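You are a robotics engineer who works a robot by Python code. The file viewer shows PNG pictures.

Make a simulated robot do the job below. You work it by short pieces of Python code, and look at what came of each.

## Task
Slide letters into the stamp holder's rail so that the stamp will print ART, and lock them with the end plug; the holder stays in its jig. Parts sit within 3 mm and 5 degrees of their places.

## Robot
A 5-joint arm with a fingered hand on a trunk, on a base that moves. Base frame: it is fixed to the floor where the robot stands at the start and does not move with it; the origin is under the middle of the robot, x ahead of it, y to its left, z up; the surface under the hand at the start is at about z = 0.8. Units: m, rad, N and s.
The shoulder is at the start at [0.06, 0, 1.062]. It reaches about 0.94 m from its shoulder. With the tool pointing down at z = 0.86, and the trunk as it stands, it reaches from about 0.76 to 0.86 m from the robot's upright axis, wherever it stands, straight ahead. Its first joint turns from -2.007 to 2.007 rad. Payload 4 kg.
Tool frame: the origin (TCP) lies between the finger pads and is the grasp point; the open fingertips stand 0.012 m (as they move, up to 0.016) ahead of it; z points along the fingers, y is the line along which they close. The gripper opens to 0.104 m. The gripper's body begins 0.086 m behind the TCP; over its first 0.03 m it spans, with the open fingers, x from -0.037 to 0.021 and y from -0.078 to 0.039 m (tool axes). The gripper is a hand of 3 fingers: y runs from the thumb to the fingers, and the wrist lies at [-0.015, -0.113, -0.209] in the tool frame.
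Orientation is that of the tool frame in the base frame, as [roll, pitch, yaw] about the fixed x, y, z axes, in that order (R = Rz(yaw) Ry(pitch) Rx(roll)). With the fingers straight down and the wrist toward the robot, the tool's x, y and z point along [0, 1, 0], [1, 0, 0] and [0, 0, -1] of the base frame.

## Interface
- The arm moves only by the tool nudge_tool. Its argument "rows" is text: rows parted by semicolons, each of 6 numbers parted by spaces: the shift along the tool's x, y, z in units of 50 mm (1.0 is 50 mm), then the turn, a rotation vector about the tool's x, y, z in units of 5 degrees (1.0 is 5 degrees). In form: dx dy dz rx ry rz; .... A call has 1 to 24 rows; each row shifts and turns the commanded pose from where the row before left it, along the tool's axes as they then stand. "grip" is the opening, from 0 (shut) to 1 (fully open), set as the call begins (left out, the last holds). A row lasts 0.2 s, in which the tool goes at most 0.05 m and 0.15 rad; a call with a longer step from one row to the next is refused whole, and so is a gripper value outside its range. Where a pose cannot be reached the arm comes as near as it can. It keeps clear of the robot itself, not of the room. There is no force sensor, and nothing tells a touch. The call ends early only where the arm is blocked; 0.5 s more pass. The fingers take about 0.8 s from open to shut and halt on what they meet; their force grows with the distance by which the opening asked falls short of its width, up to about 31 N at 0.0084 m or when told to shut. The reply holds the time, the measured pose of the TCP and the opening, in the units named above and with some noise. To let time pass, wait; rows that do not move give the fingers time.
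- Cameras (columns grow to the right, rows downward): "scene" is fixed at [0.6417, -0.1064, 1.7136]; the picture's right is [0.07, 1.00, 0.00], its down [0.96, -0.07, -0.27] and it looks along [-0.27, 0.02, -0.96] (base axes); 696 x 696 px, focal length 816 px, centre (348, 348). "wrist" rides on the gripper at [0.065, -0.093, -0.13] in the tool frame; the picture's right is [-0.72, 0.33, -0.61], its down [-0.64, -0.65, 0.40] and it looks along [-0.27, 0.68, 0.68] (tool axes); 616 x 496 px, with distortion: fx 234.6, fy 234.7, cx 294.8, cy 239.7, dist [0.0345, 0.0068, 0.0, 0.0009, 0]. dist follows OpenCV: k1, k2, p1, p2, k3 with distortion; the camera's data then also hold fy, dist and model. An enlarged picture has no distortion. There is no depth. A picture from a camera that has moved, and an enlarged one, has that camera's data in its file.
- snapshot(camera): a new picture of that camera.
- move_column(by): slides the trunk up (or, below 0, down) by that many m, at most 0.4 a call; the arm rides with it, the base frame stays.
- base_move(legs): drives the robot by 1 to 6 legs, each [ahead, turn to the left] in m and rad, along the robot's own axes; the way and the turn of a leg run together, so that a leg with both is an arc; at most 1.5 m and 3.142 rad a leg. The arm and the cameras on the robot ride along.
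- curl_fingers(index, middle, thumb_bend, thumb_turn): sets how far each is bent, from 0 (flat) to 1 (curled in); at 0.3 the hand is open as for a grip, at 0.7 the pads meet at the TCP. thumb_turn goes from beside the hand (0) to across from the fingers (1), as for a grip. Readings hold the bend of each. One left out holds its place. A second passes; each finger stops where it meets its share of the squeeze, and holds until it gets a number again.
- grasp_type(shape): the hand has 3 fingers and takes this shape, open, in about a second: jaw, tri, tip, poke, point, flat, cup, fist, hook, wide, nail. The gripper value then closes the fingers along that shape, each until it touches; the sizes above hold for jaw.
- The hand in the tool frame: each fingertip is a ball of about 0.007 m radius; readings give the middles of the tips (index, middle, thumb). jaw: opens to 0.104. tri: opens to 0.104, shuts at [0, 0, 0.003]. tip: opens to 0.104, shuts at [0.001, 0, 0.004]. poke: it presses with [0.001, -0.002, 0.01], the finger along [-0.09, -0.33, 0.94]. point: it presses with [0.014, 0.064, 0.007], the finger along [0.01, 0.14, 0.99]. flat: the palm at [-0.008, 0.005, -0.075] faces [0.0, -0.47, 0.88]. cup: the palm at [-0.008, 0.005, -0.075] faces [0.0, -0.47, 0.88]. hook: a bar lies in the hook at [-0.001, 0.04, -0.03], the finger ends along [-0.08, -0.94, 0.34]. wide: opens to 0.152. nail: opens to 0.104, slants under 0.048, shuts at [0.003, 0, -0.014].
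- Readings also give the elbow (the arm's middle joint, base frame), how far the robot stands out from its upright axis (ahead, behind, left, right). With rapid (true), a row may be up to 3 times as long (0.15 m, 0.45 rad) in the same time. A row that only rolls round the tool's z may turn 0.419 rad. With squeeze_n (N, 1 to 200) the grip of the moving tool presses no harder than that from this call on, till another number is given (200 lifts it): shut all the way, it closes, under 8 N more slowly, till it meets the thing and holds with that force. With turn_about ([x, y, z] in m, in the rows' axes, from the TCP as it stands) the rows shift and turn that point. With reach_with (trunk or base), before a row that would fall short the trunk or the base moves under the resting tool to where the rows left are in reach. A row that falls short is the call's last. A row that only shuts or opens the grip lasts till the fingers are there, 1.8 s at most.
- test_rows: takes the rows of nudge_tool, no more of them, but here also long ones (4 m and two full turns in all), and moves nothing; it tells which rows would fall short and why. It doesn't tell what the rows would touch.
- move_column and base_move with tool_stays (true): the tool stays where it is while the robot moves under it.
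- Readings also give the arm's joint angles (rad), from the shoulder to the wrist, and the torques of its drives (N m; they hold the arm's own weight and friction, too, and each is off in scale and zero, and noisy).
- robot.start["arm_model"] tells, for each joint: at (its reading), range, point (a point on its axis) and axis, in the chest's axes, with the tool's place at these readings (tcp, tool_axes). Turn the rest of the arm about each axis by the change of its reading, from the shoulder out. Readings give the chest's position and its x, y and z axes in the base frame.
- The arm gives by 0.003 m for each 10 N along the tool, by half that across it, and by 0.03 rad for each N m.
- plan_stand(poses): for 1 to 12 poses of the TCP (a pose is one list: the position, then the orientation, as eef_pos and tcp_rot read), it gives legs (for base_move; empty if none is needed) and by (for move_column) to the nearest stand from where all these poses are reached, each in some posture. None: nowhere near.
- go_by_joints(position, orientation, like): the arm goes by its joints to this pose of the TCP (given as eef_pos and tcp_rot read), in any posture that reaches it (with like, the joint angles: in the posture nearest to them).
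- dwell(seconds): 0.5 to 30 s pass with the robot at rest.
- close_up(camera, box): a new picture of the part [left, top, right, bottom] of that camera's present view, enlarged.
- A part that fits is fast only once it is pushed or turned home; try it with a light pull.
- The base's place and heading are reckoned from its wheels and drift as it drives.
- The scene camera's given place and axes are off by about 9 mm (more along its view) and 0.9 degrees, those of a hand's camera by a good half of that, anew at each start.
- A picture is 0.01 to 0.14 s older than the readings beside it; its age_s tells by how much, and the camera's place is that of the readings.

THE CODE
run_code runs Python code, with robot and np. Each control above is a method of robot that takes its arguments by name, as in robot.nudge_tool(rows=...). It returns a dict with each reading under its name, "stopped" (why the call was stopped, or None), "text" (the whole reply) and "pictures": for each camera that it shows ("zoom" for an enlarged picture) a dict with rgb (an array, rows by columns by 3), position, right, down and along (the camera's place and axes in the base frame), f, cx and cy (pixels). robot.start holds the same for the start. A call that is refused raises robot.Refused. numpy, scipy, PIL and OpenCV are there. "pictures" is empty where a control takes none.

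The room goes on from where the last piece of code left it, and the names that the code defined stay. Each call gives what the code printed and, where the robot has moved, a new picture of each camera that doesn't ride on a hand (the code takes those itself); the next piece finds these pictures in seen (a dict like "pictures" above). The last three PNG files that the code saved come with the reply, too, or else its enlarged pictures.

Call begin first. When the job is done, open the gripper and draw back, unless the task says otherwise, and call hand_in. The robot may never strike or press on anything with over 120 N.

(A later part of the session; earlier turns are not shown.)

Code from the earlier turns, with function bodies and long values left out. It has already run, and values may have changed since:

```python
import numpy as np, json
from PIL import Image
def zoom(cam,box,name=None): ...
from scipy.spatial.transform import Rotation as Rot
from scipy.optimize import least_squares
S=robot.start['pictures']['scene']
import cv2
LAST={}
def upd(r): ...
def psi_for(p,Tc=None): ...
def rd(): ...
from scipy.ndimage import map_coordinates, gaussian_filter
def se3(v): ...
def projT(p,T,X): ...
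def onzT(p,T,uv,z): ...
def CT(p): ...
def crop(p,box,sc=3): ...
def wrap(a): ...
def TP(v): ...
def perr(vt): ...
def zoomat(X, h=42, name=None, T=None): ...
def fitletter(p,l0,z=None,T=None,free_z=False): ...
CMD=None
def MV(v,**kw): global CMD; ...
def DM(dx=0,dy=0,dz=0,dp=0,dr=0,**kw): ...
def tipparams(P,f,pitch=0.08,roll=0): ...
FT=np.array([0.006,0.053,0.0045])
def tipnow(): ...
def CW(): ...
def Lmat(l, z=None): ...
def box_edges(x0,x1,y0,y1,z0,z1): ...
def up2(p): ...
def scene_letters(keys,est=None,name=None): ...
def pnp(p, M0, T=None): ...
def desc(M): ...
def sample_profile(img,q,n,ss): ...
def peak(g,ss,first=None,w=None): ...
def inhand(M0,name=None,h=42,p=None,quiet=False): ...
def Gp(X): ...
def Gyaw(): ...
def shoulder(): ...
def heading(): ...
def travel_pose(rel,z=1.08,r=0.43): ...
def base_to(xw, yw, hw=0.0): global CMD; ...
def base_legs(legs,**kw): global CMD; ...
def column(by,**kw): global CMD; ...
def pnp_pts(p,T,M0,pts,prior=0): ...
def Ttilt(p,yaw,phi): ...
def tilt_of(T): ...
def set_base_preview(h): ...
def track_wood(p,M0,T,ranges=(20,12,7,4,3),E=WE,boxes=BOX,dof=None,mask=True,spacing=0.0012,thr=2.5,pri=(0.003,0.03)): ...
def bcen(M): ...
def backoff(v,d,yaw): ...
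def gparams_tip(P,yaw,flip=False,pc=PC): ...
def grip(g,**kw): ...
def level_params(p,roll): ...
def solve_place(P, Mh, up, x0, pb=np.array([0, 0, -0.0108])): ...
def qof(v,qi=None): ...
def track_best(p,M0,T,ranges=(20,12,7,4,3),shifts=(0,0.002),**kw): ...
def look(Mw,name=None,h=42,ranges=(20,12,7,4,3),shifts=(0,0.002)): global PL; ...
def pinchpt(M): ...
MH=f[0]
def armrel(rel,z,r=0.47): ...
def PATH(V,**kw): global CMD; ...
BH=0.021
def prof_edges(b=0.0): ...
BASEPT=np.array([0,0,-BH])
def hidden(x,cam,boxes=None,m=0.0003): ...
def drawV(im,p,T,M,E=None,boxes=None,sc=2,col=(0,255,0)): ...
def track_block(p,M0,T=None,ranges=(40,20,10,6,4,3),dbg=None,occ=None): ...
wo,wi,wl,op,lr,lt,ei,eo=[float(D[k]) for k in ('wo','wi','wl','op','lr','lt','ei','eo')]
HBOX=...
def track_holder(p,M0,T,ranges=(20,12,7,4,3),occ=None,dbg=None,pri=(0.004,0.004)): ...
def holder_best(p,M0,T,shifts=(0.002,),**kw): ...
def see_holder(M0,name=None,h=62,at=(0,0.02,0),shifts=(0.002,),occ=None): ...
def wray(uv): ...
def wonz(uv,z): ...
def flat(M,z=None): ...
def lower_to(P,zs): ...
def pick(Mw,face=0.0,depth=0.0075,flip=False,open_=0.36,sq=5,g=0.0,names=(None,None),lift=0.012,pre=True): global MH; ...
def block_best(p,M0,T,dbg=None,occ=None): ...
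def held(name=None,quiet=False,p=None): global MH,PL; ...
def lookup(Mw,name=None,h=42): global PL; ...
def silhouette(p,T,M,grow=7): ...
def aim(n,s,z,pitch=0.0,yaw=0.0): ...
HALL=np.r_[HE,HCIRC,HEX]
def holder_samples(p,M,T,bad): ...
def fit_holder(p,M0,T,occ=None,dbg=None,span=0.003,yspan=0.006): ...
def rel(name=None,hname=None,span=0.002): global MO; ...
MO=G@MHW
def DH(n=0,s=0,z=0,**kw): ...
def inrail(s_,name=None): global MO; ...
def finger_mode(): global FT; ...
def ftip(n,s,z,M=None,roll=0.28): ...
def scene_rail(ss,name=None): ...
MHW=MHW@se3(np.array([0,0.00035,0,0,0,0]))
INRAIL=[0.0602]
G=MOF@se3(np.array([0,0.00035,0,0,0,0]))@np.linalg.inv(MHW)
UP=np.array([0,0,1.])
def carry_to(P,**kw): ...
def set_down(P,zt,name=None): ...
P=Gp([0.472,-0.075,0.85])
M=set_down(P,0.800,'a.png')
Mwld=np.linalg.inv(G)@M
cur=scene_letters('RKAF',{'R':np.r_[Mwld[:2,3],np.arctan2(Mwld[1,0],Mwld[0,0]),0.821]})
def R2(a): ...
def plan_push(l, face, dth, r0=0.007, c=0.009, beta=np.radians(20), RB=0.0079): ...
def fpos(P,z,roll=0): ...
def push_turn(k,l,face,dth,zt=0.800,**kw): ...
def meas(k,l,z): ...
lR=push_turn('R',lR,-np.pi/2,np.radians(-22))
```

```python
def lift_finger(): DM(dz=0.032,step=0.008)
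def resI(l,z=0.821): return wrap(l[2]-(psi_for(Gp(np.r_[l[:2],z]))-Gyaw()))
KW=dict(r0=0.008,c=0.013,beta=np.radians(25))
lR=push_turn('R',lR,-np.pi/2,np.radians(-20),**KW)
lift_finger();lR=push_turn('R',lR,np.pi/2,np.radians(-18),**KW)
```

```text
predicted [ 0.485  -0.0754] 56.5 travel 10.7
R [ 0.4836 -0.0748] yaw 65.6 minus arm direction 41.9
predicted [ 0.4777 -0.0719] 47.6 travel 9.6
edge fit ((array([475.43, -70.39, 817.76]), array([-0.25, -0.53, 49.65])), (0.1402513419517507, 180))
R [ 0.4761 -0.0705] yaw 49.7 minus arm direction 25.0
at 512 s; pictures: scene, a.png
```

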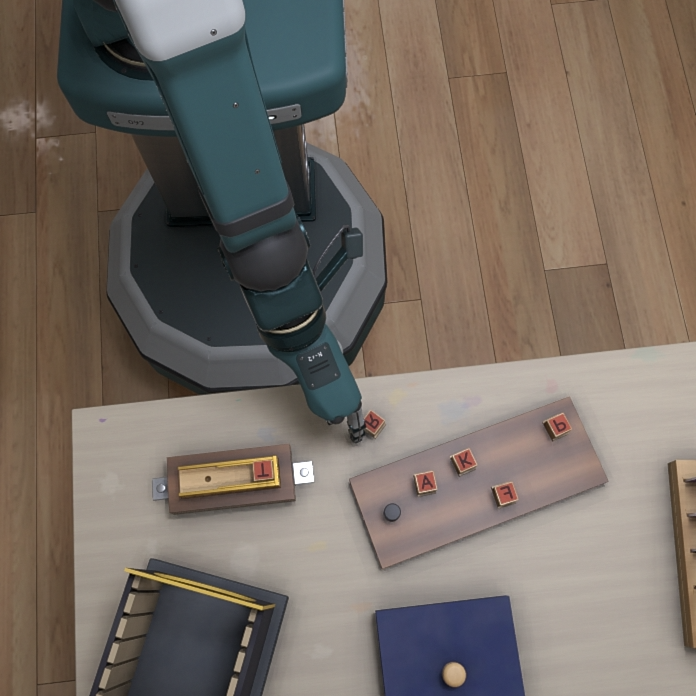

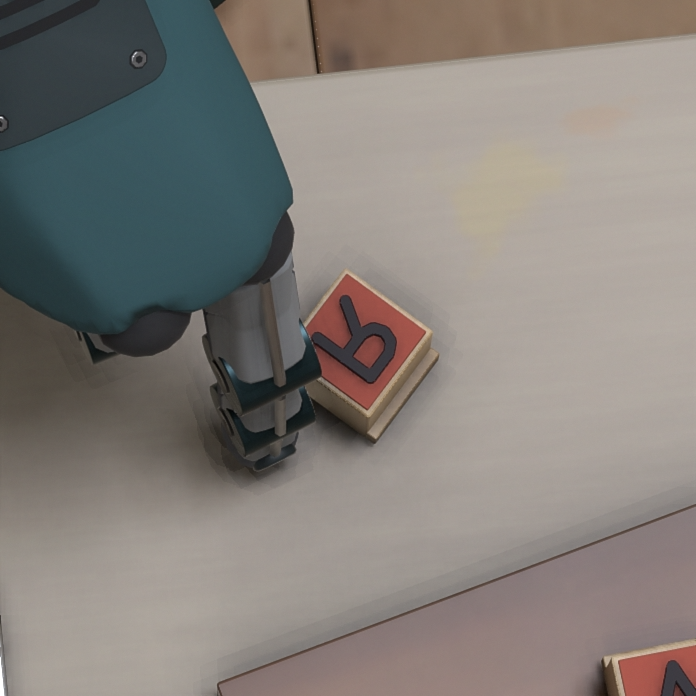

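```python
lR=push_turn('R',lR,np.pi/2,np.radians(-14),**KW)
for i in range(3):
    e=np.degrees(resI(lR))-1.5
    if abs(e)<1.5: break
    lR=push_turn('R',lR,np.pi/2,np.radians(-e*0.85),**KW) if e>0 else lR
    if e<0: break
lift_finger();DM(dz=0.03,dy=-0.03,step=0.015);lR=meas('R',lR,0.821)
```

```text
predicted [ 0.4722 -0.0673] 35.6 travel 7.4
edge fit ((array([469.81, -65.55, 818.33]), array([-0.31, -0.41, 36.54])), (0.13991501307112258, 183))
R [ 0.4703 -0.0657] yaw 36.5 minus arm direction 11.1
predicted [ 0.4686 -0.0635] 28.4 travel 4.2
R [ 0.4683 -0.0622] yaw 28.1 minus arm direction 2.1
R [ 0.4683 -0.0622] yaw 28.1 minus arm direction 2.1
at 519 s; pictures: scene, a.png
```

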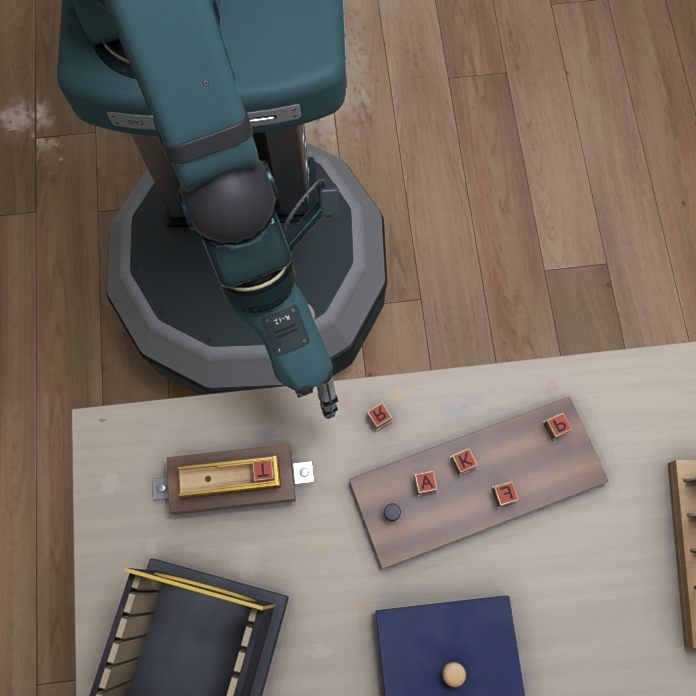

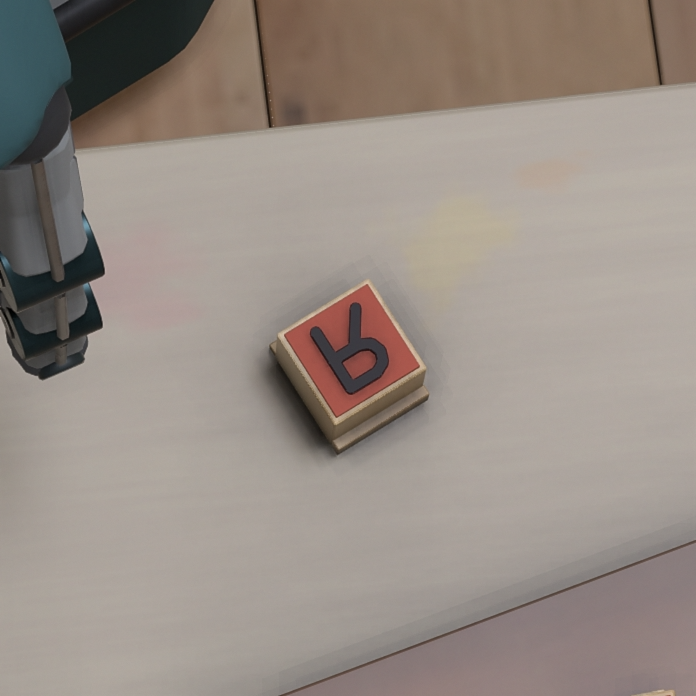

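```python
def refine_holder(p,M,T,occ=None,dbg=None,Mp=None,ranges=(4,3,2.5),pre=None):
    f=gaussian_filter(p['rgb'].astype(float),(1.0,1.0,0)) if pre is None else pre[0]
    if pre is None:
        warm=(f[...,0]-f[...,2])/(f[...,0]+f[...,2]+10);bad=cv2.dilate(cv2.morphologyEx((warm<0.06).astype(np.uint8),cv2.MORPH_OPEN,np.ones((13,13),np.uint8)),np.ones((15,15),np.uint8))
        if occ is not None: bad|=occ
    else: bad=pre[1]
    X,N,Wg=holder_samples(p,M,T,bad)
    for R_ in ranges:
        U=projT(p,T,X@M[:3,:3].T+M[:3,3]);ss=np.arange(-R_,R_+.01,0.25);K=[];Q=[]
        for i,(u,n) in enumerate(zip(U,N)):
            t=np.array([-n[1],n[0]]);v=sum(sample_profile(f,u+t*j,n,ss) for j in (-2,2))/2;k=peak(np.linalg.norm(np.gradient(v,axis=0),axis=1)*4,ss,w=np.exp(-0.5*(ss/(0.7*R_))**2))
            if k is not None and k[1]>2.5: K.append(i);Q.append(u+n*k[0])
        Q=np.array(Q)
        def res(x):
            Mx=M@se3(x);r=((projT(p,T,X[K]@Mx[:3,:3].T+Mx[:3,3])-Q)*N[K]).sum(1);r=r/(1+(r/0.7)**2)**0.25
            return np.r_[r,Mx[2,:2]/0.0012,(Mx[2,3]-0.8345)/0.002]
        s=least_squares(res,np.zeros(6),x_scale=1e-3);M=M@se3(s.x)
    r=s.fun[:-3]
    if dbg is not None:
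        for q,r_ in zip(Q,r): cv2.circle(dbg,(int(q[0]*2),int(q[1]*2)),2,(0,255,255) if abs(r_)<0.7 else (255,0,0),-1)
    return M,round(float(np.median(np.abs(r))),2),int((np.abs(r)<0.6).sum()),len(X),(f,bad)
def holder_fit(p,M0,T,occ=None,dbg=None,span=0.002):
    f=fit_holder(p,M0,T,occ,None,span);M=f[0];vd=M[:3,3]+M[:3,1]*0.02-T[:3,3];vd/=np.linalg.norm(vd);pre=None;C=[]
    for dd in (0,-0.0015,0.0015,-0.003,0.003):
        Mi=M.copy();Mi[:3,3]+=dd*vd;g=refine_holder(p,Mi,T,occ,pre=pre);pre=g[4];C.append(g[:4])
    b=max(C,key=lambda g:g[2]-50*g[1]);global HC;HC=[(round(c[0][2,3]*1000,1),c[1],c[2]) for c in C]
    return refine_holder(p,b[0],T,occ,dbg,ranges=(2.5,),pre=pre)[:4]
def rel(name=None,hname=None,span=0.002):
    global MO
    Mw=held(name,quiet=True);T=CW();p=zoomat((MO@[0,0.018,0,1])[:3],T=TP(CMD),h=66);occ=silhouette(p,T,Mw)
    for s_ in INRAIL: occ|=silhouette(p,T,MO@se3(np.array([0,s_,BH,0,0,0])))
    im=up2(p);f=holder_fit(p,MO,T,occ,im,span);MO=f[0]
    if hname: drawV(im,p,T,MO,HALL,HBOX);Image.fromarray(im).save(hname)
    R=np.linalg.inv(MO)@Mw@se3(np.r_[BASEPT,0,0,0])
    C=np.array([[.012,.01,0],[.012,-.01,0],[-.012,.01,0],[-.012,-.01,0]])@R[:3,:3].T+R[:3,3]
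    print('base in holder (n,s,z)',*desc(R),'gaps +x',np.round((wi-C[:2,0])*1000,2),'-x',np.round((wi+C[2:,0])*1000,2),'z',np.round(C[:,2]*1000,1),'\n     fit',f[1:],*desc(MO),'inhand',*desc(MH),[tuple(map(float,h)) for h in HC])
    return R
upd(robot.grasp_type(shape='tip'));grip(0.34)
MR=G@Lmat(lR,0.821);v=gparams_tip(MR[:3,3]+[0,0,0.06],lR[2]+Gyaw());MV(np.r_[v[:2],max(v[2],CMD[2]),v[3:]])
Mw=pick(MR,depth=0.0072,g=0.16,sq=12,lift=0.008,open_=0.34);rd();rd();held()
DM(dz=0.06,step=0.012);MO=G@MHW
MV(aim(0,-0.005,0.032),step=0.015);MV(aim(-0.0005,-0.005,0.014),step=0.005);R=rel('a.png','b.png',0.003)
```

```text
grip 0.0342 [[0.0008, 0.0235, 0.0039], [-0.0096, -0.0041, -0.0469], [-0.0003, -0.025, 0.0032]] [0.56, 0.93, 0.57, 1.0]
block ((array([470.89, -60.23, 821.63]), array([-0.28,  0.06, 28.31])), 0.25, 147, 'in tool', (array([-0.28, -0.28, 15.71]), array([-178.85,   -0.06,   90.16]))) 
tilt 1.4 [ 0.47  0.18 -0.03  0.03 -0.09]
block ((array([468.84, -61.69, 822.88]), array([-0.49,  0.99, 27.85])), 0.29, 143, 'in tool', (array([-0.51, -3.5 , -4.94]), array([-179.11,   -1.  ,   90.44]))) 
pinch in block [ 2.6  0.4 -8.4]
block ((array([469.61, -61.42, 821.62]), array([-0.4 ,  0.75, 28.01])), 0.29, 149, 'in tool', (array([-0.21, -0.07, -2.43]), array([-179.02,   -0.75,   90.23]))) 
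pinch in block [-0.9  0.1 -5.9]
block ((array([469.18, -62.07, 823.01]), array([-0.57,  0.71, 27.88])), 0.31, 148, 'in tool', (array([-0.53, -1.59, -5.08]), array([-179.19,   -0.72,   90.35]))) 
pinch in block [ 0.7  0.4 -8.6]
grip 0.0183 [[0.0006, 0.014, 0.0037], [-0.0079, -0.003, -0.0555], [0.0006, -0.0156, 0.0013]] [0.64, 0.99, 0.63, 1.0]
held (array([-0.2 , -2.31, -6.06]), array([-178.28,   -2.57,   89.98])) (0.13, 103) world (array([468.38, -62.1 , 823.99]), array([ 0.34,  2.57, 28.21])) w 0.0183
held (array([-0.92, -1.72, -4.94]), array([-178.47,   -0.6 ,   90.63])) (0.24, 100) world (array([469.25, -62.48, 830.88]), array([ 0.15,  0.58, 27.61])) w 0.0195
held (array([-0.78, -1.76, -4.5 ]), array([-178.43,   -2.  ,   90.35])) (0.27, 107) world (array([469.16, -62.38, 830.44]), array([ 0.19,  2.  , 27.85])) w 0.016
base in holder (n,s,z) [-1.25 -3.76 14.87] [ 0.66 -1.52  0.65] gaps +x [1.83 1.6 ] -x [-0.9  -0.66] z [15.3 15.1 14.7 14.4] 
     fit (0.41, 154, 235) [ 532.87 -246.72  833.72] [ 0.01 -0.03  2.96] inhand [-1.02 -1.75 -4.88] [-178.13   -0.44   89.91] [(834.6, 0.49, 152.0), (834.7, 0.51, 144.0), (834.5, 0.49, 154.0), (836.0, 0.56, 105.0), (833.7, 0.4, 156.0)]
at 539 s; pictures: scene, a.png, b.png
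```

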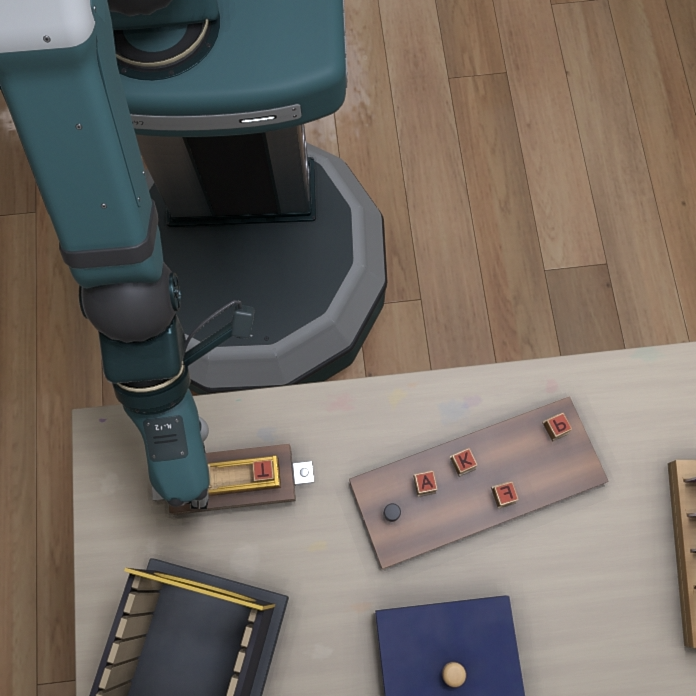

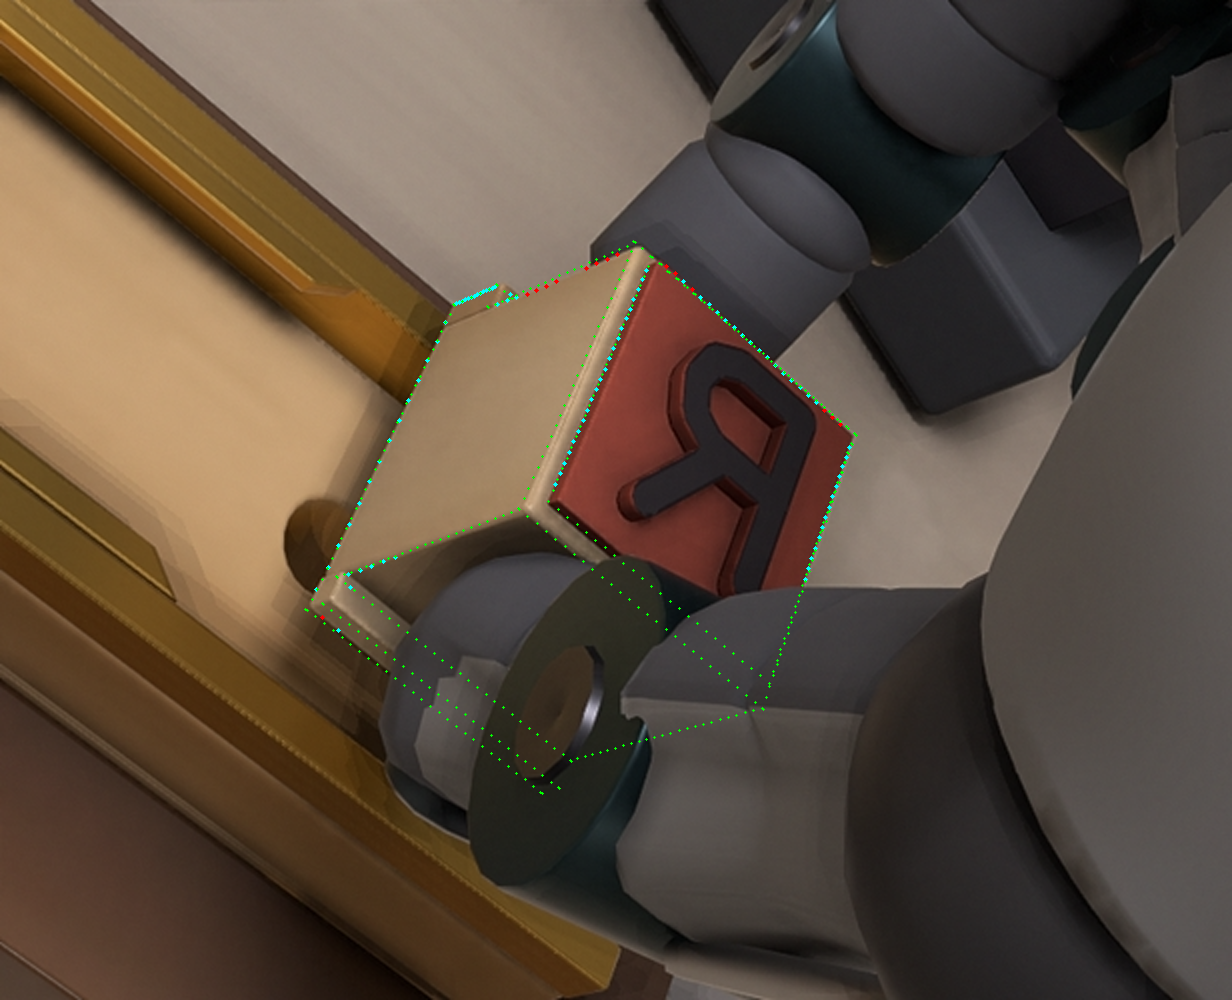

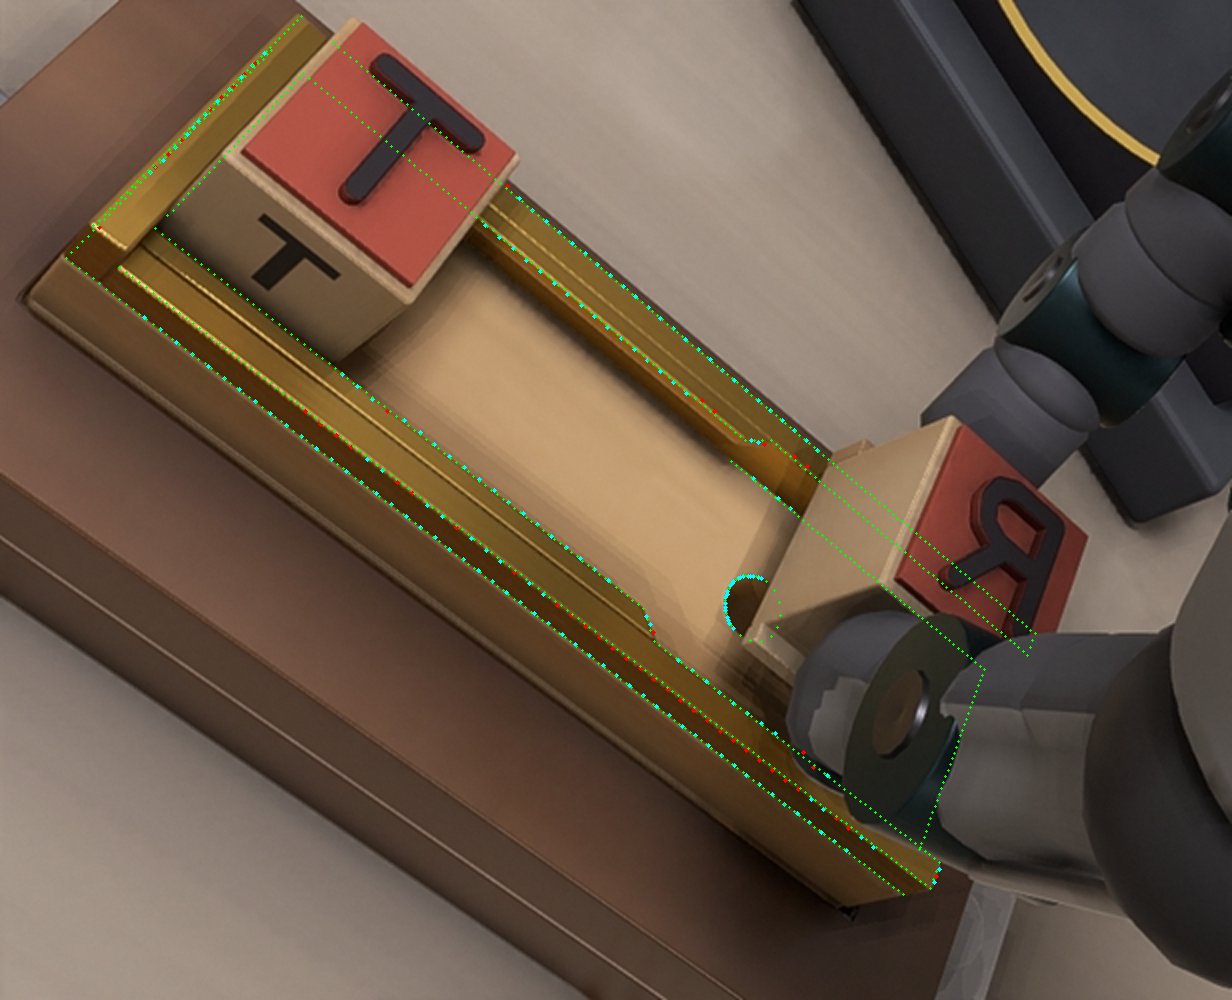

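```python
MV(aim(-0.0017,-0.005,0.0095),step=0.002);R=rel()
DH(z=0.0063-R[2,3],n=-0.0015-R[0,3],step=0.0012);R=rel('a.png')
```

```text
base in holder (n,s,z) [-0.5  -5.49  9.57] [ 1.06 -0.03  0.26] gaps +x [1.   0.91] -x [-0.08  0.01] z [9.8 9.4 9.7 9.4] 
     fit (0.36, 149, 214) [ 531.55 -246.21  833.82] [-0.   -0.02  2.76] inhand [-0.93 -1.86 -5.05] [-178.12   -0.41   89.86] [(834.4, 0.51, 154.0), (834.5, 0.5, 149.0), (834.4, 0.5, 156.0), (834.5, 0.49, 155.0), (833.7, 0.36, 151.0)]
base in holder (n,s,z) [-0.06 -5.26  3.04] [0.82 0.11 0.4 ] gaps +x [0.59 0.45] -x [0.33 0.47] z [3.2 2.9 3.2 2.9] 
     fit (0.52, 91, 169) [ 530.11 -246.53  837.14] [-0.01 -0.03  2.58] inhand [-0.87 -1.84 -5.12] [-178.36   -0.55   89.89] [(837.1, 0.48, 98.0), (837.1, 0.53, 94.0), (836.7, 0.55, 105.0), (837.0, 0.49, 101.0), (836.7, 0.57, 86.0)]
at 541 s; pictures: scene, a.png
```

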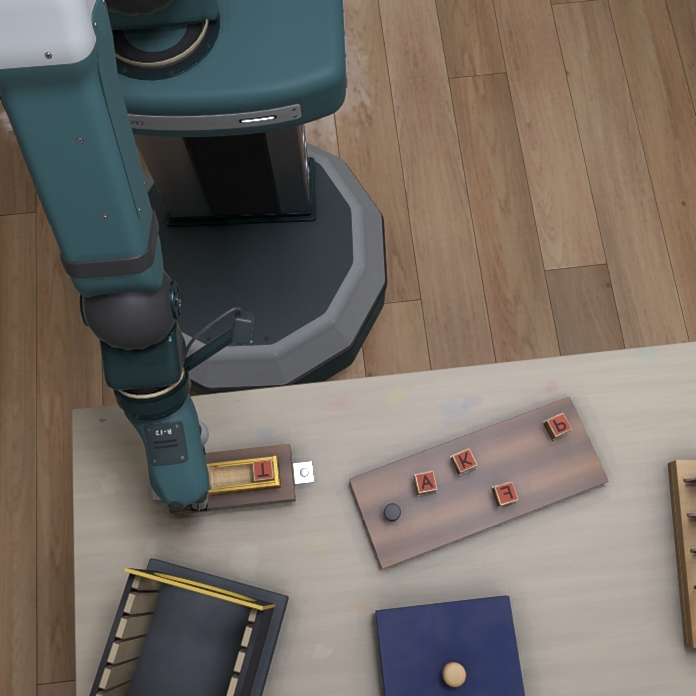

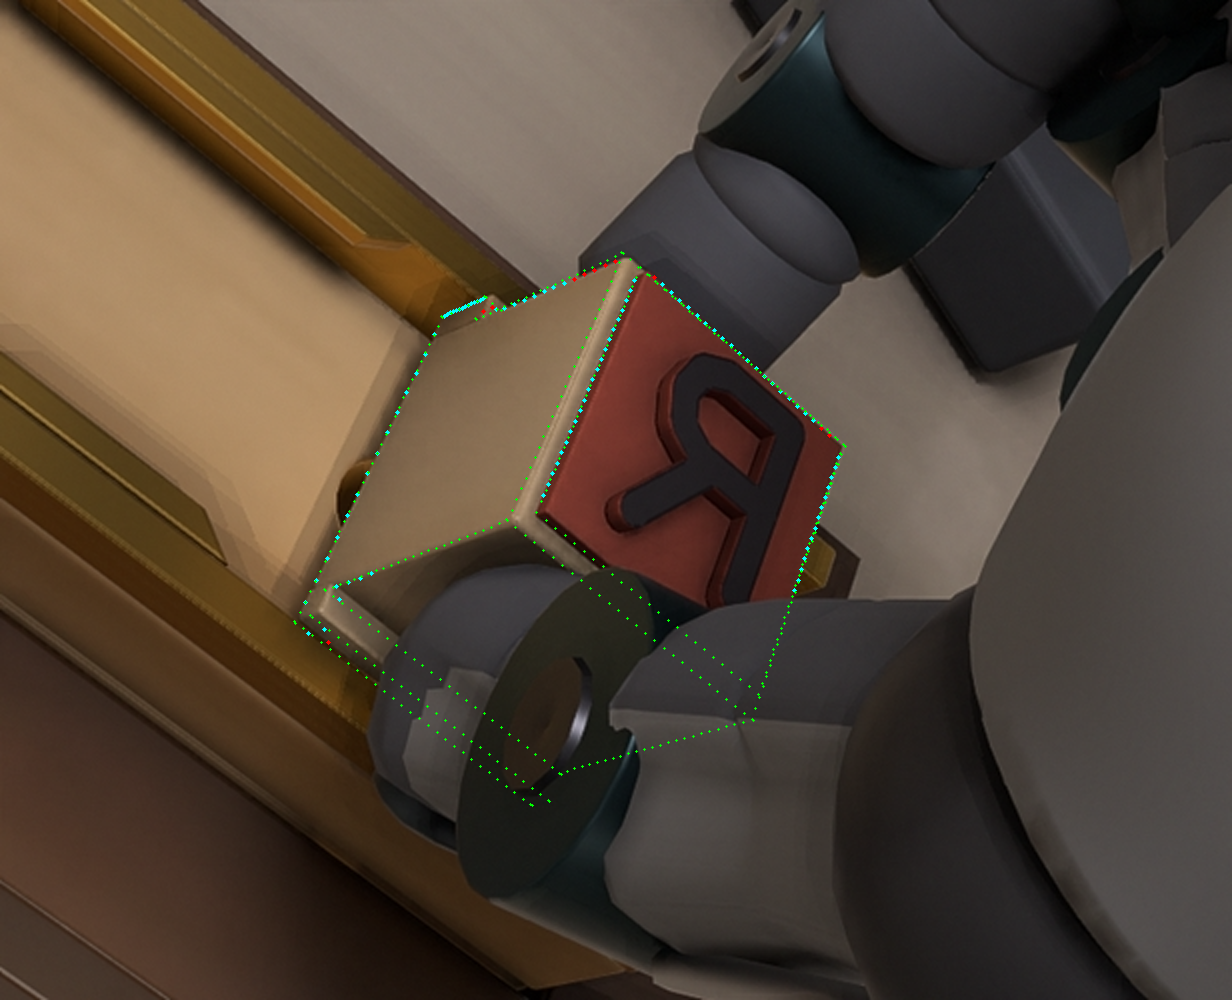

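```python
MO=flat(G@MHW);ims=[]
def footview():
    held();return crop(PL,(60,90,360,390),2)
ims.append(crop(PL,(60,90,360,390),2))
DH(n=0.0008,step=0.0004);ims.append(footview())
DH(n=0.0007,step=0.0004);ims.append(footview())
Image.fromarray(np.hstack(ims)).save('a.png');R=rel(None,'b.png')
```

```text
held (array([-0.89, -1.92, -5.13]), array([-178.01,   -0.77,   89.89])) (0.23, 98) world (array([ 531.05, -252.07,  861.19]), array([1.17, 0.3 , 2.99])) w 0.018
held (array([-0.94, -1.76, -4.94]), array([-178.12,   -1.34,   90.02])) (0.27, 94) world (array([ 531.92, -252.08,  861.01]), array([1.06, 0.87, 2.85])) w 0.018
base in holder (n,s,z) [ 0.22 -4.92  3.52] [1.07 0.61 0.27] gaps +x [0.29 0.2 ] -x [0.64 0.73] z [3.6 3.2 3.8 3.5] 
     fit (0.29, 129, 174) [ 531.25 -246.85  836.39] [-0.   -0.02  2.71] inhand [-0.99 -1.74 -4.84] [-178.11   -1.06   89.89] [(836.4, 0.29, 129.0), (836.4, 0.3, 129.0), (836.4, 0.26, 131.0), (836.3, 0.27, 130.0), (836.2, 0.28, 126.0)]
at 542 s; pictures: scene, a.png, b.png
```

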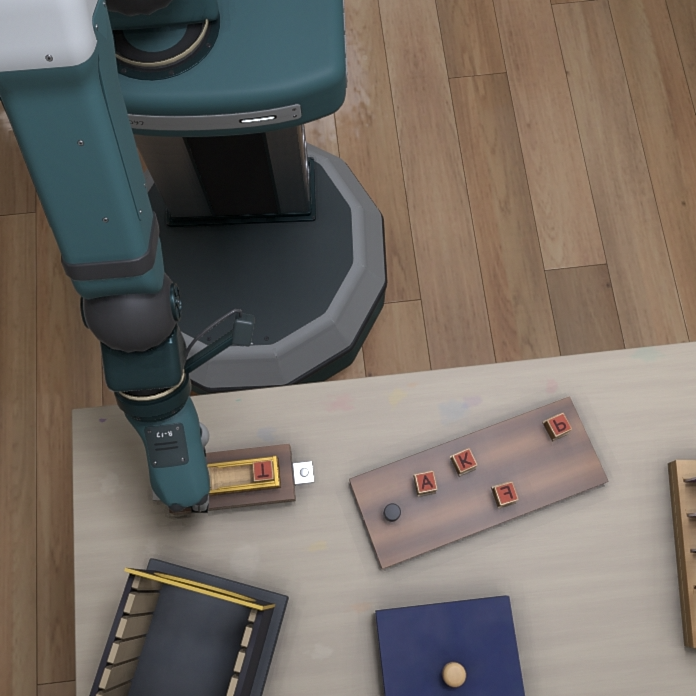

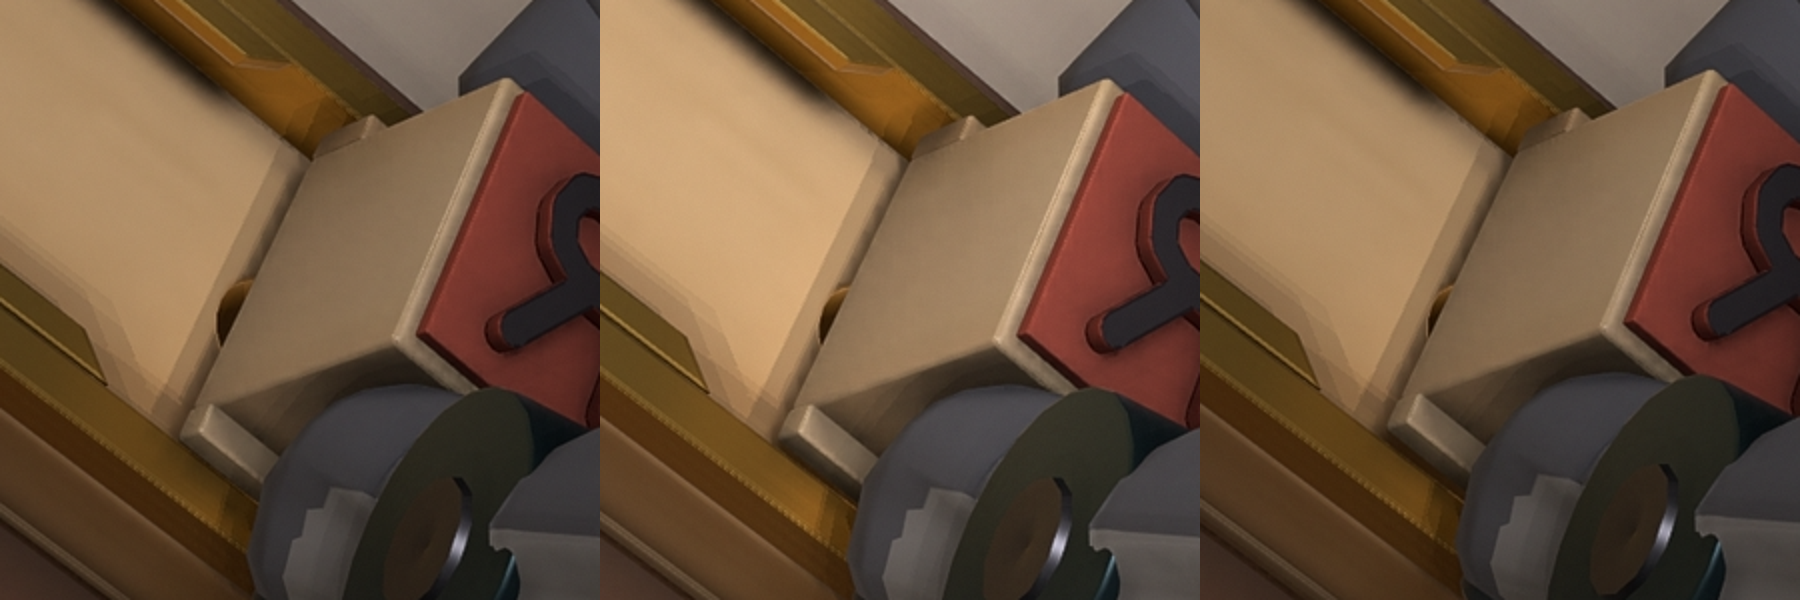

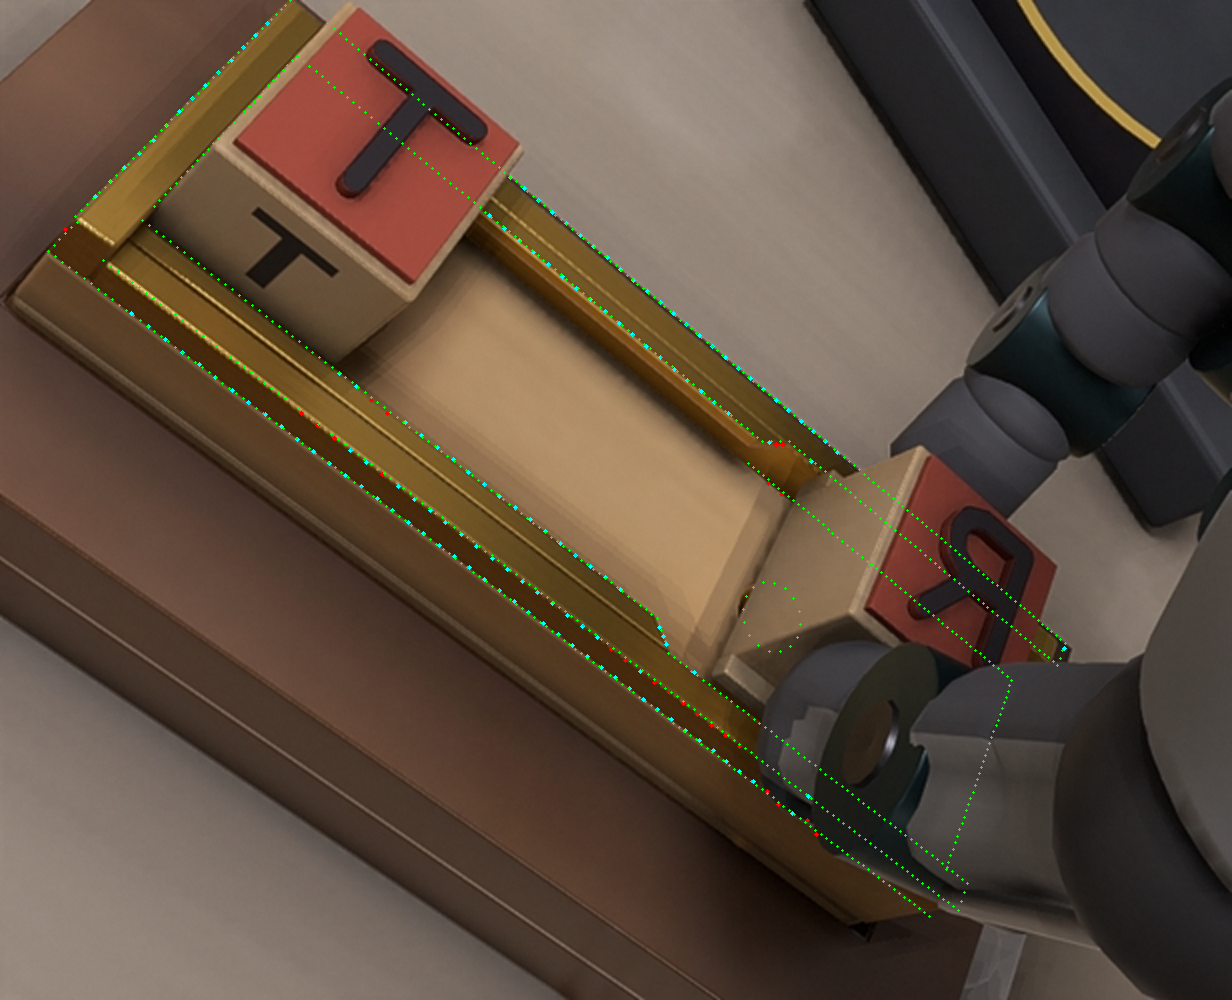

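```python
ims=[]
DH(z=-0.0013,step=0.0007);ims.append(footview())
if abs(Rot.from_matrix(MH[:3,:3]).as_euler('xyz',degrees=True)[1]+1)<2.5: DH(z=-0.0013,step=0.0007);ims.append(footview())
Image.fromarray(np.hstack(ims)).save('a.png');R=rel()
```

```text
held (array([-0.93, -1.89, -5.08]), array([-177.94,   -0.93,   89.83])) (0.22, 100) world (array([ 531.78, -252.08,  859.84]), array([1.24, 0.46, 3.04])) w 0.018
held (array([-0.31, -2.52, -6.1 ]), array([-177.46,   -3.04,   90.5 ])) (0.11, 94) world (array([ 531.11, -251.47,  859.55]), array([1.73, 2.56, 2.34])) w 0.018
base in holder (n,s,z) [-2.54 -4.26  5.15] [ 1.74  2.59 -0.47] gaps +x [2.92 3.11] -x [-1.97 -2.16] z [4.9 4.3 6.  5.4] 
     fit (0.35, 117, 179) [ 532.48 -246.49  833.44] [-0.01 -0.01  2.8 ] inhand [-0.31 -2.52 -6.1 ] [-177.45   -3.05   90.51] [(833.7, 0.39, 118.0), (833.8, 0.42, 118.0), (833.5, 0.34, 120.0), (833.6, 0.37, 110.0), (832.9, 0.39, 122.0)]
at 544 s; pictures: scene, a.png
```

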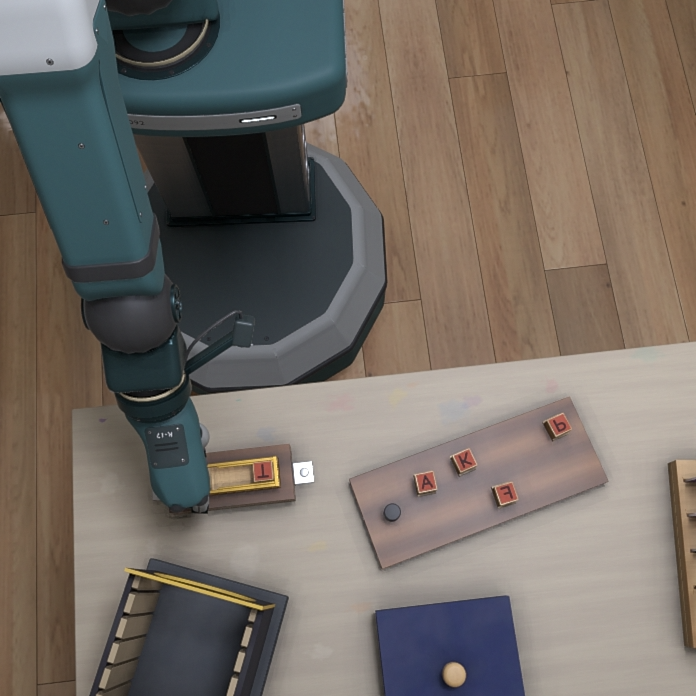

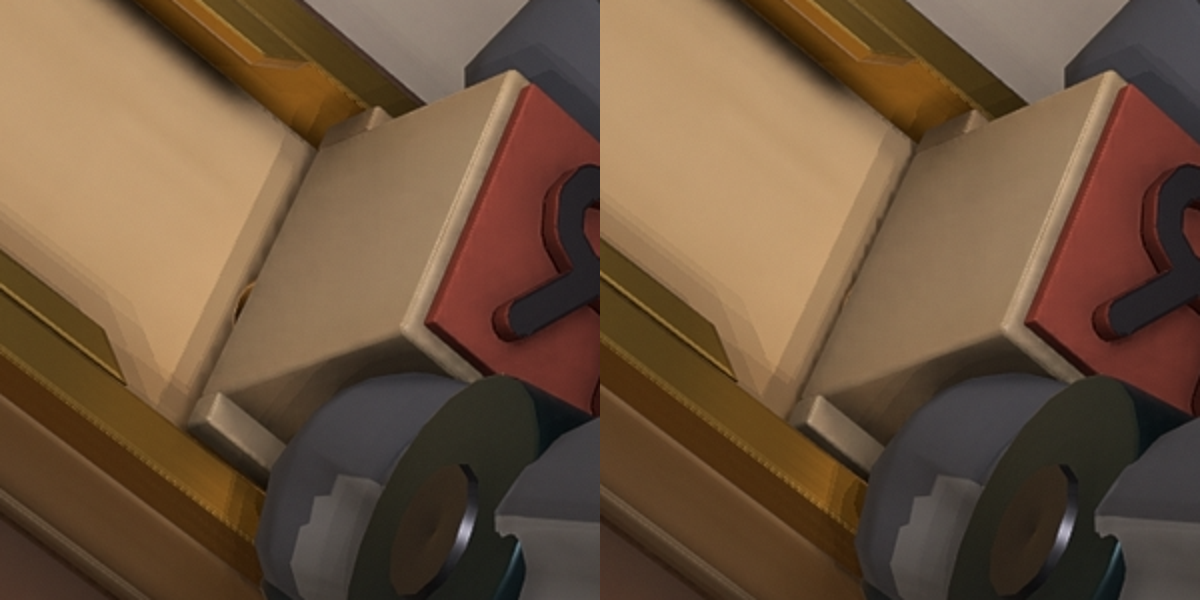

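```python
DH(z=-0.0012,step=0.0006);a_=footview()
grip(0.25);grip(0.34);DM(dz=0.03,step=0.006);Image.fromarray(a_).save('a.png')
MO=flat(G@MHW);M=lookup(MO@se3(np.array([0,-0.005,BH,0,0,0])),'b.png');print(desc(np.linalg.inv(MO)@M))
DM(dz=0.03,dx=-0.03,step=0.015);finger_mode();MOF=flat(G@MHW,0.8342)
MV(ftip(-0.001,-0.027,0.045),step=0.015);scene_rail([-0.005,0.0602],'c.png');
```

```text
held (array([-0.79, -2.13, -5.41]), array([-178.27,   -2.17,   90.2 ])) (0.19, 95) world (array([ 531.53, -251.94,  857.67]), array([0.92, 1.69, 2.66])) w 0.0174
grip 0.0251 [[0.0008, 0.0204, 0.0039], [-0.0092, -0.0042, -0.0495], [-0.0003, -0.0193, 0.0034]] [0.59, 0.95, 0.61, 1.0]
grip 0.033 [[-0.0004, 0.0238, 0.0042], [-0.0092, -0.0045, -0.0476], [-0.0005, -0.0254, 0.0033]] [0.56, 0.93, 0.58, 1.0]
block ((array([ 533.65, -252.17,  854.54]), array([-0.12, -0.79,  2.9 ])), 0.28, 140, 'in tool', (array([-0.65, -0.3 , 27.74]), array([-179.3 ,    0.32,   89.99]))) 
(array([ 1.81, -6.85, 20.34]), array([-0.12, -0.79, -0.24]))
[[0.0065, 0.0568, 0.0027], [-0.0091, -0.013, -0.0452], [0.0017, -0.0777, -0.0077]]
  letter n,s [ 0.6  -6.13] yaw 0.2 0.14
  letter n,s [ 0.23 60.23] yaw 0.07 0.08
at 554 s; pictures: scene, a.png, b.png, c.png
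```

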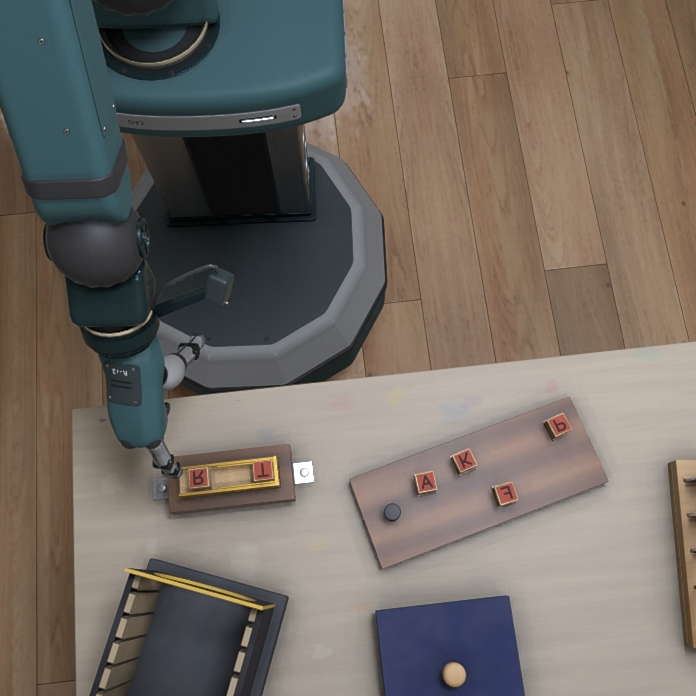

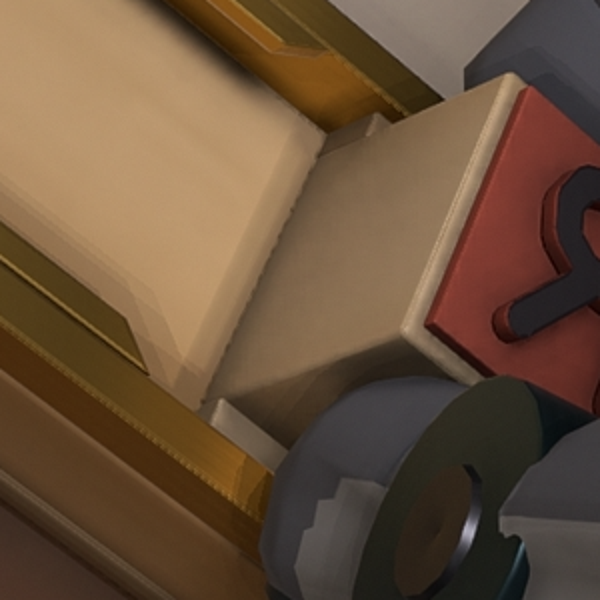

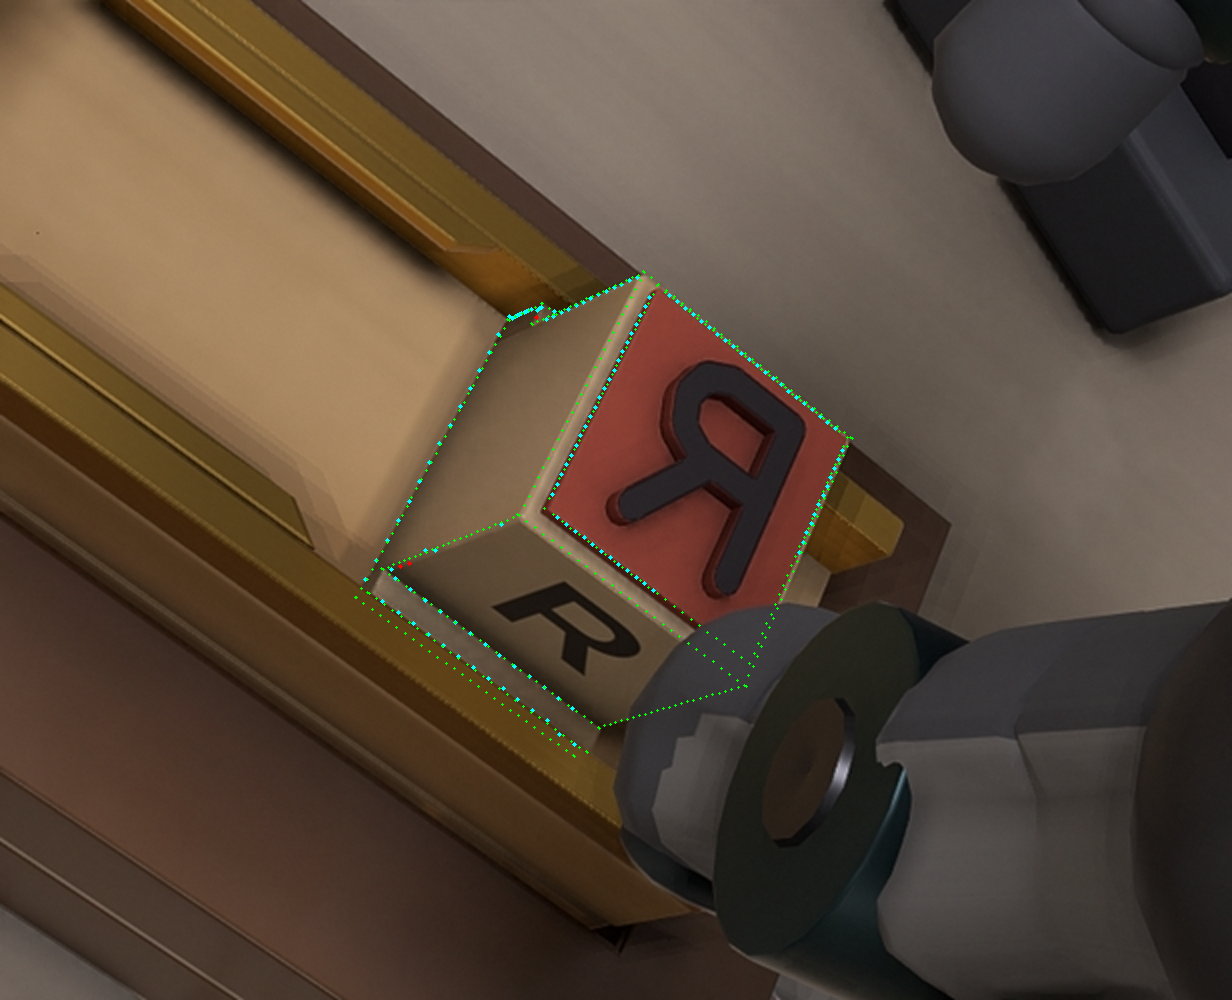

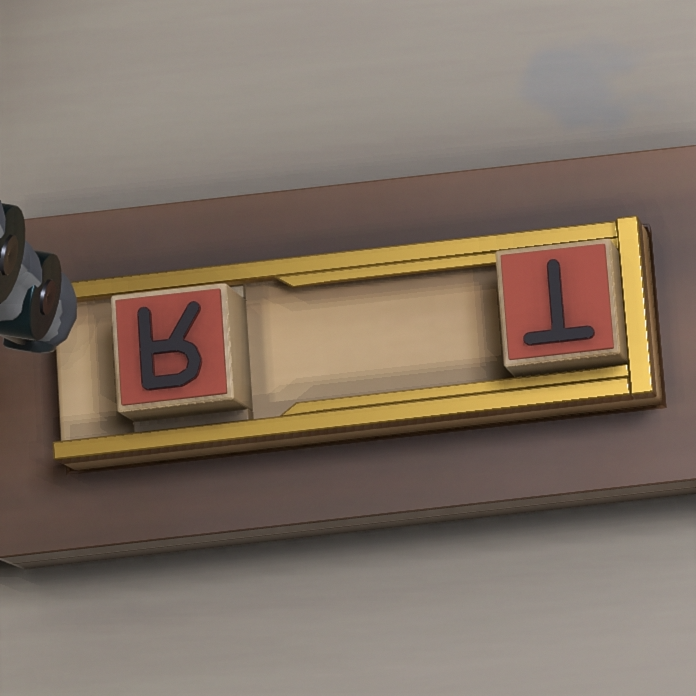

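```python
rd();FT=np.array(LAST['fingertips'][0]);print(FT,LAST['bend'])
def slide(s0,s_end):
    global FT
    MV(ftip(-0.0005,s0-0.0225,0.028),step=0.006);rd();FT=np.array(LAST['fingertips'][0]);print(FT)
    MV(ftip(-0.0005,s0-0.0225,0.0098),step=0.003);zoom('scene',[170,420,286,536],'a.png')
    stops=[x for x in (-0.013,-0.004,0.010) if x<s_end-0.022]+[s_end-0.0205,s_end-0.0172]
    for sf in stops:
        MV(ftip(-0.0005,sf,0.0098),step=0.0017);print(round(sf,4),perr(CMD),LAST['fingertips'][0]);s_=scene_rail([min(sf+0.0178,s_end)],'b.png')[0]
        if s_ is not None and s_<sf+0.014: print('lagging');return False
    return True
ok=slide(-0.006,0.0402)
MV(ftip(-0.0005,0.016,0.0105),step=0.002);MV(ftip(-0.001,0.01,0.05),step=0.008);scene_rail([0.0402,0.0602],'b.png');
```

```text
[0.0065 0.0535 0.0037] [0.35, 0.93, 0.03, 0.95]
[0.0065 0.0535 0.0037]
-0.013 [ 2.17 -0.21 -1.35  0.23  0.12] [0.0065, 0.0535, 0.0037]
  letter n,s [0.36 4.15] yaw -1.1 0.13
-0.004 [ 1.64 -0.79 -1.25  0.15 -0.13] [0.0065, 0.0535, 0.0037]
  letter n,s [ 0.21 13.4 ] yaw -1.31 0.08
0.01 [ 0.69 -0.38 -3.85  0.23 -0.34] [0.0065, 0.0535, 0.0037]
  letter n,s [ 0.16 26.97] yaw -1.05 0.09
0.0197 [ 1.56 -0.17 -1.35  0.19 -0.24] [0.0065, 0.0535, 0.0037]
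  letter n,s [ 0.28 37.88] yaw -0.81 0.1
0.023 [ 2.54 -0.2  -2.95  0.15 -0.17] [0.0065, 0.0535, 0.0037]
  letter n,s [ 0.28 40.34] yaw 0.02 0.05
  letter n,s [ 0.3  40.25] yaw 0.09 0.12
  letter n,s [ 0.22 60.31] yaw 0.13 0.08
at 568 s; pictures: scene, a.png, b.png
```

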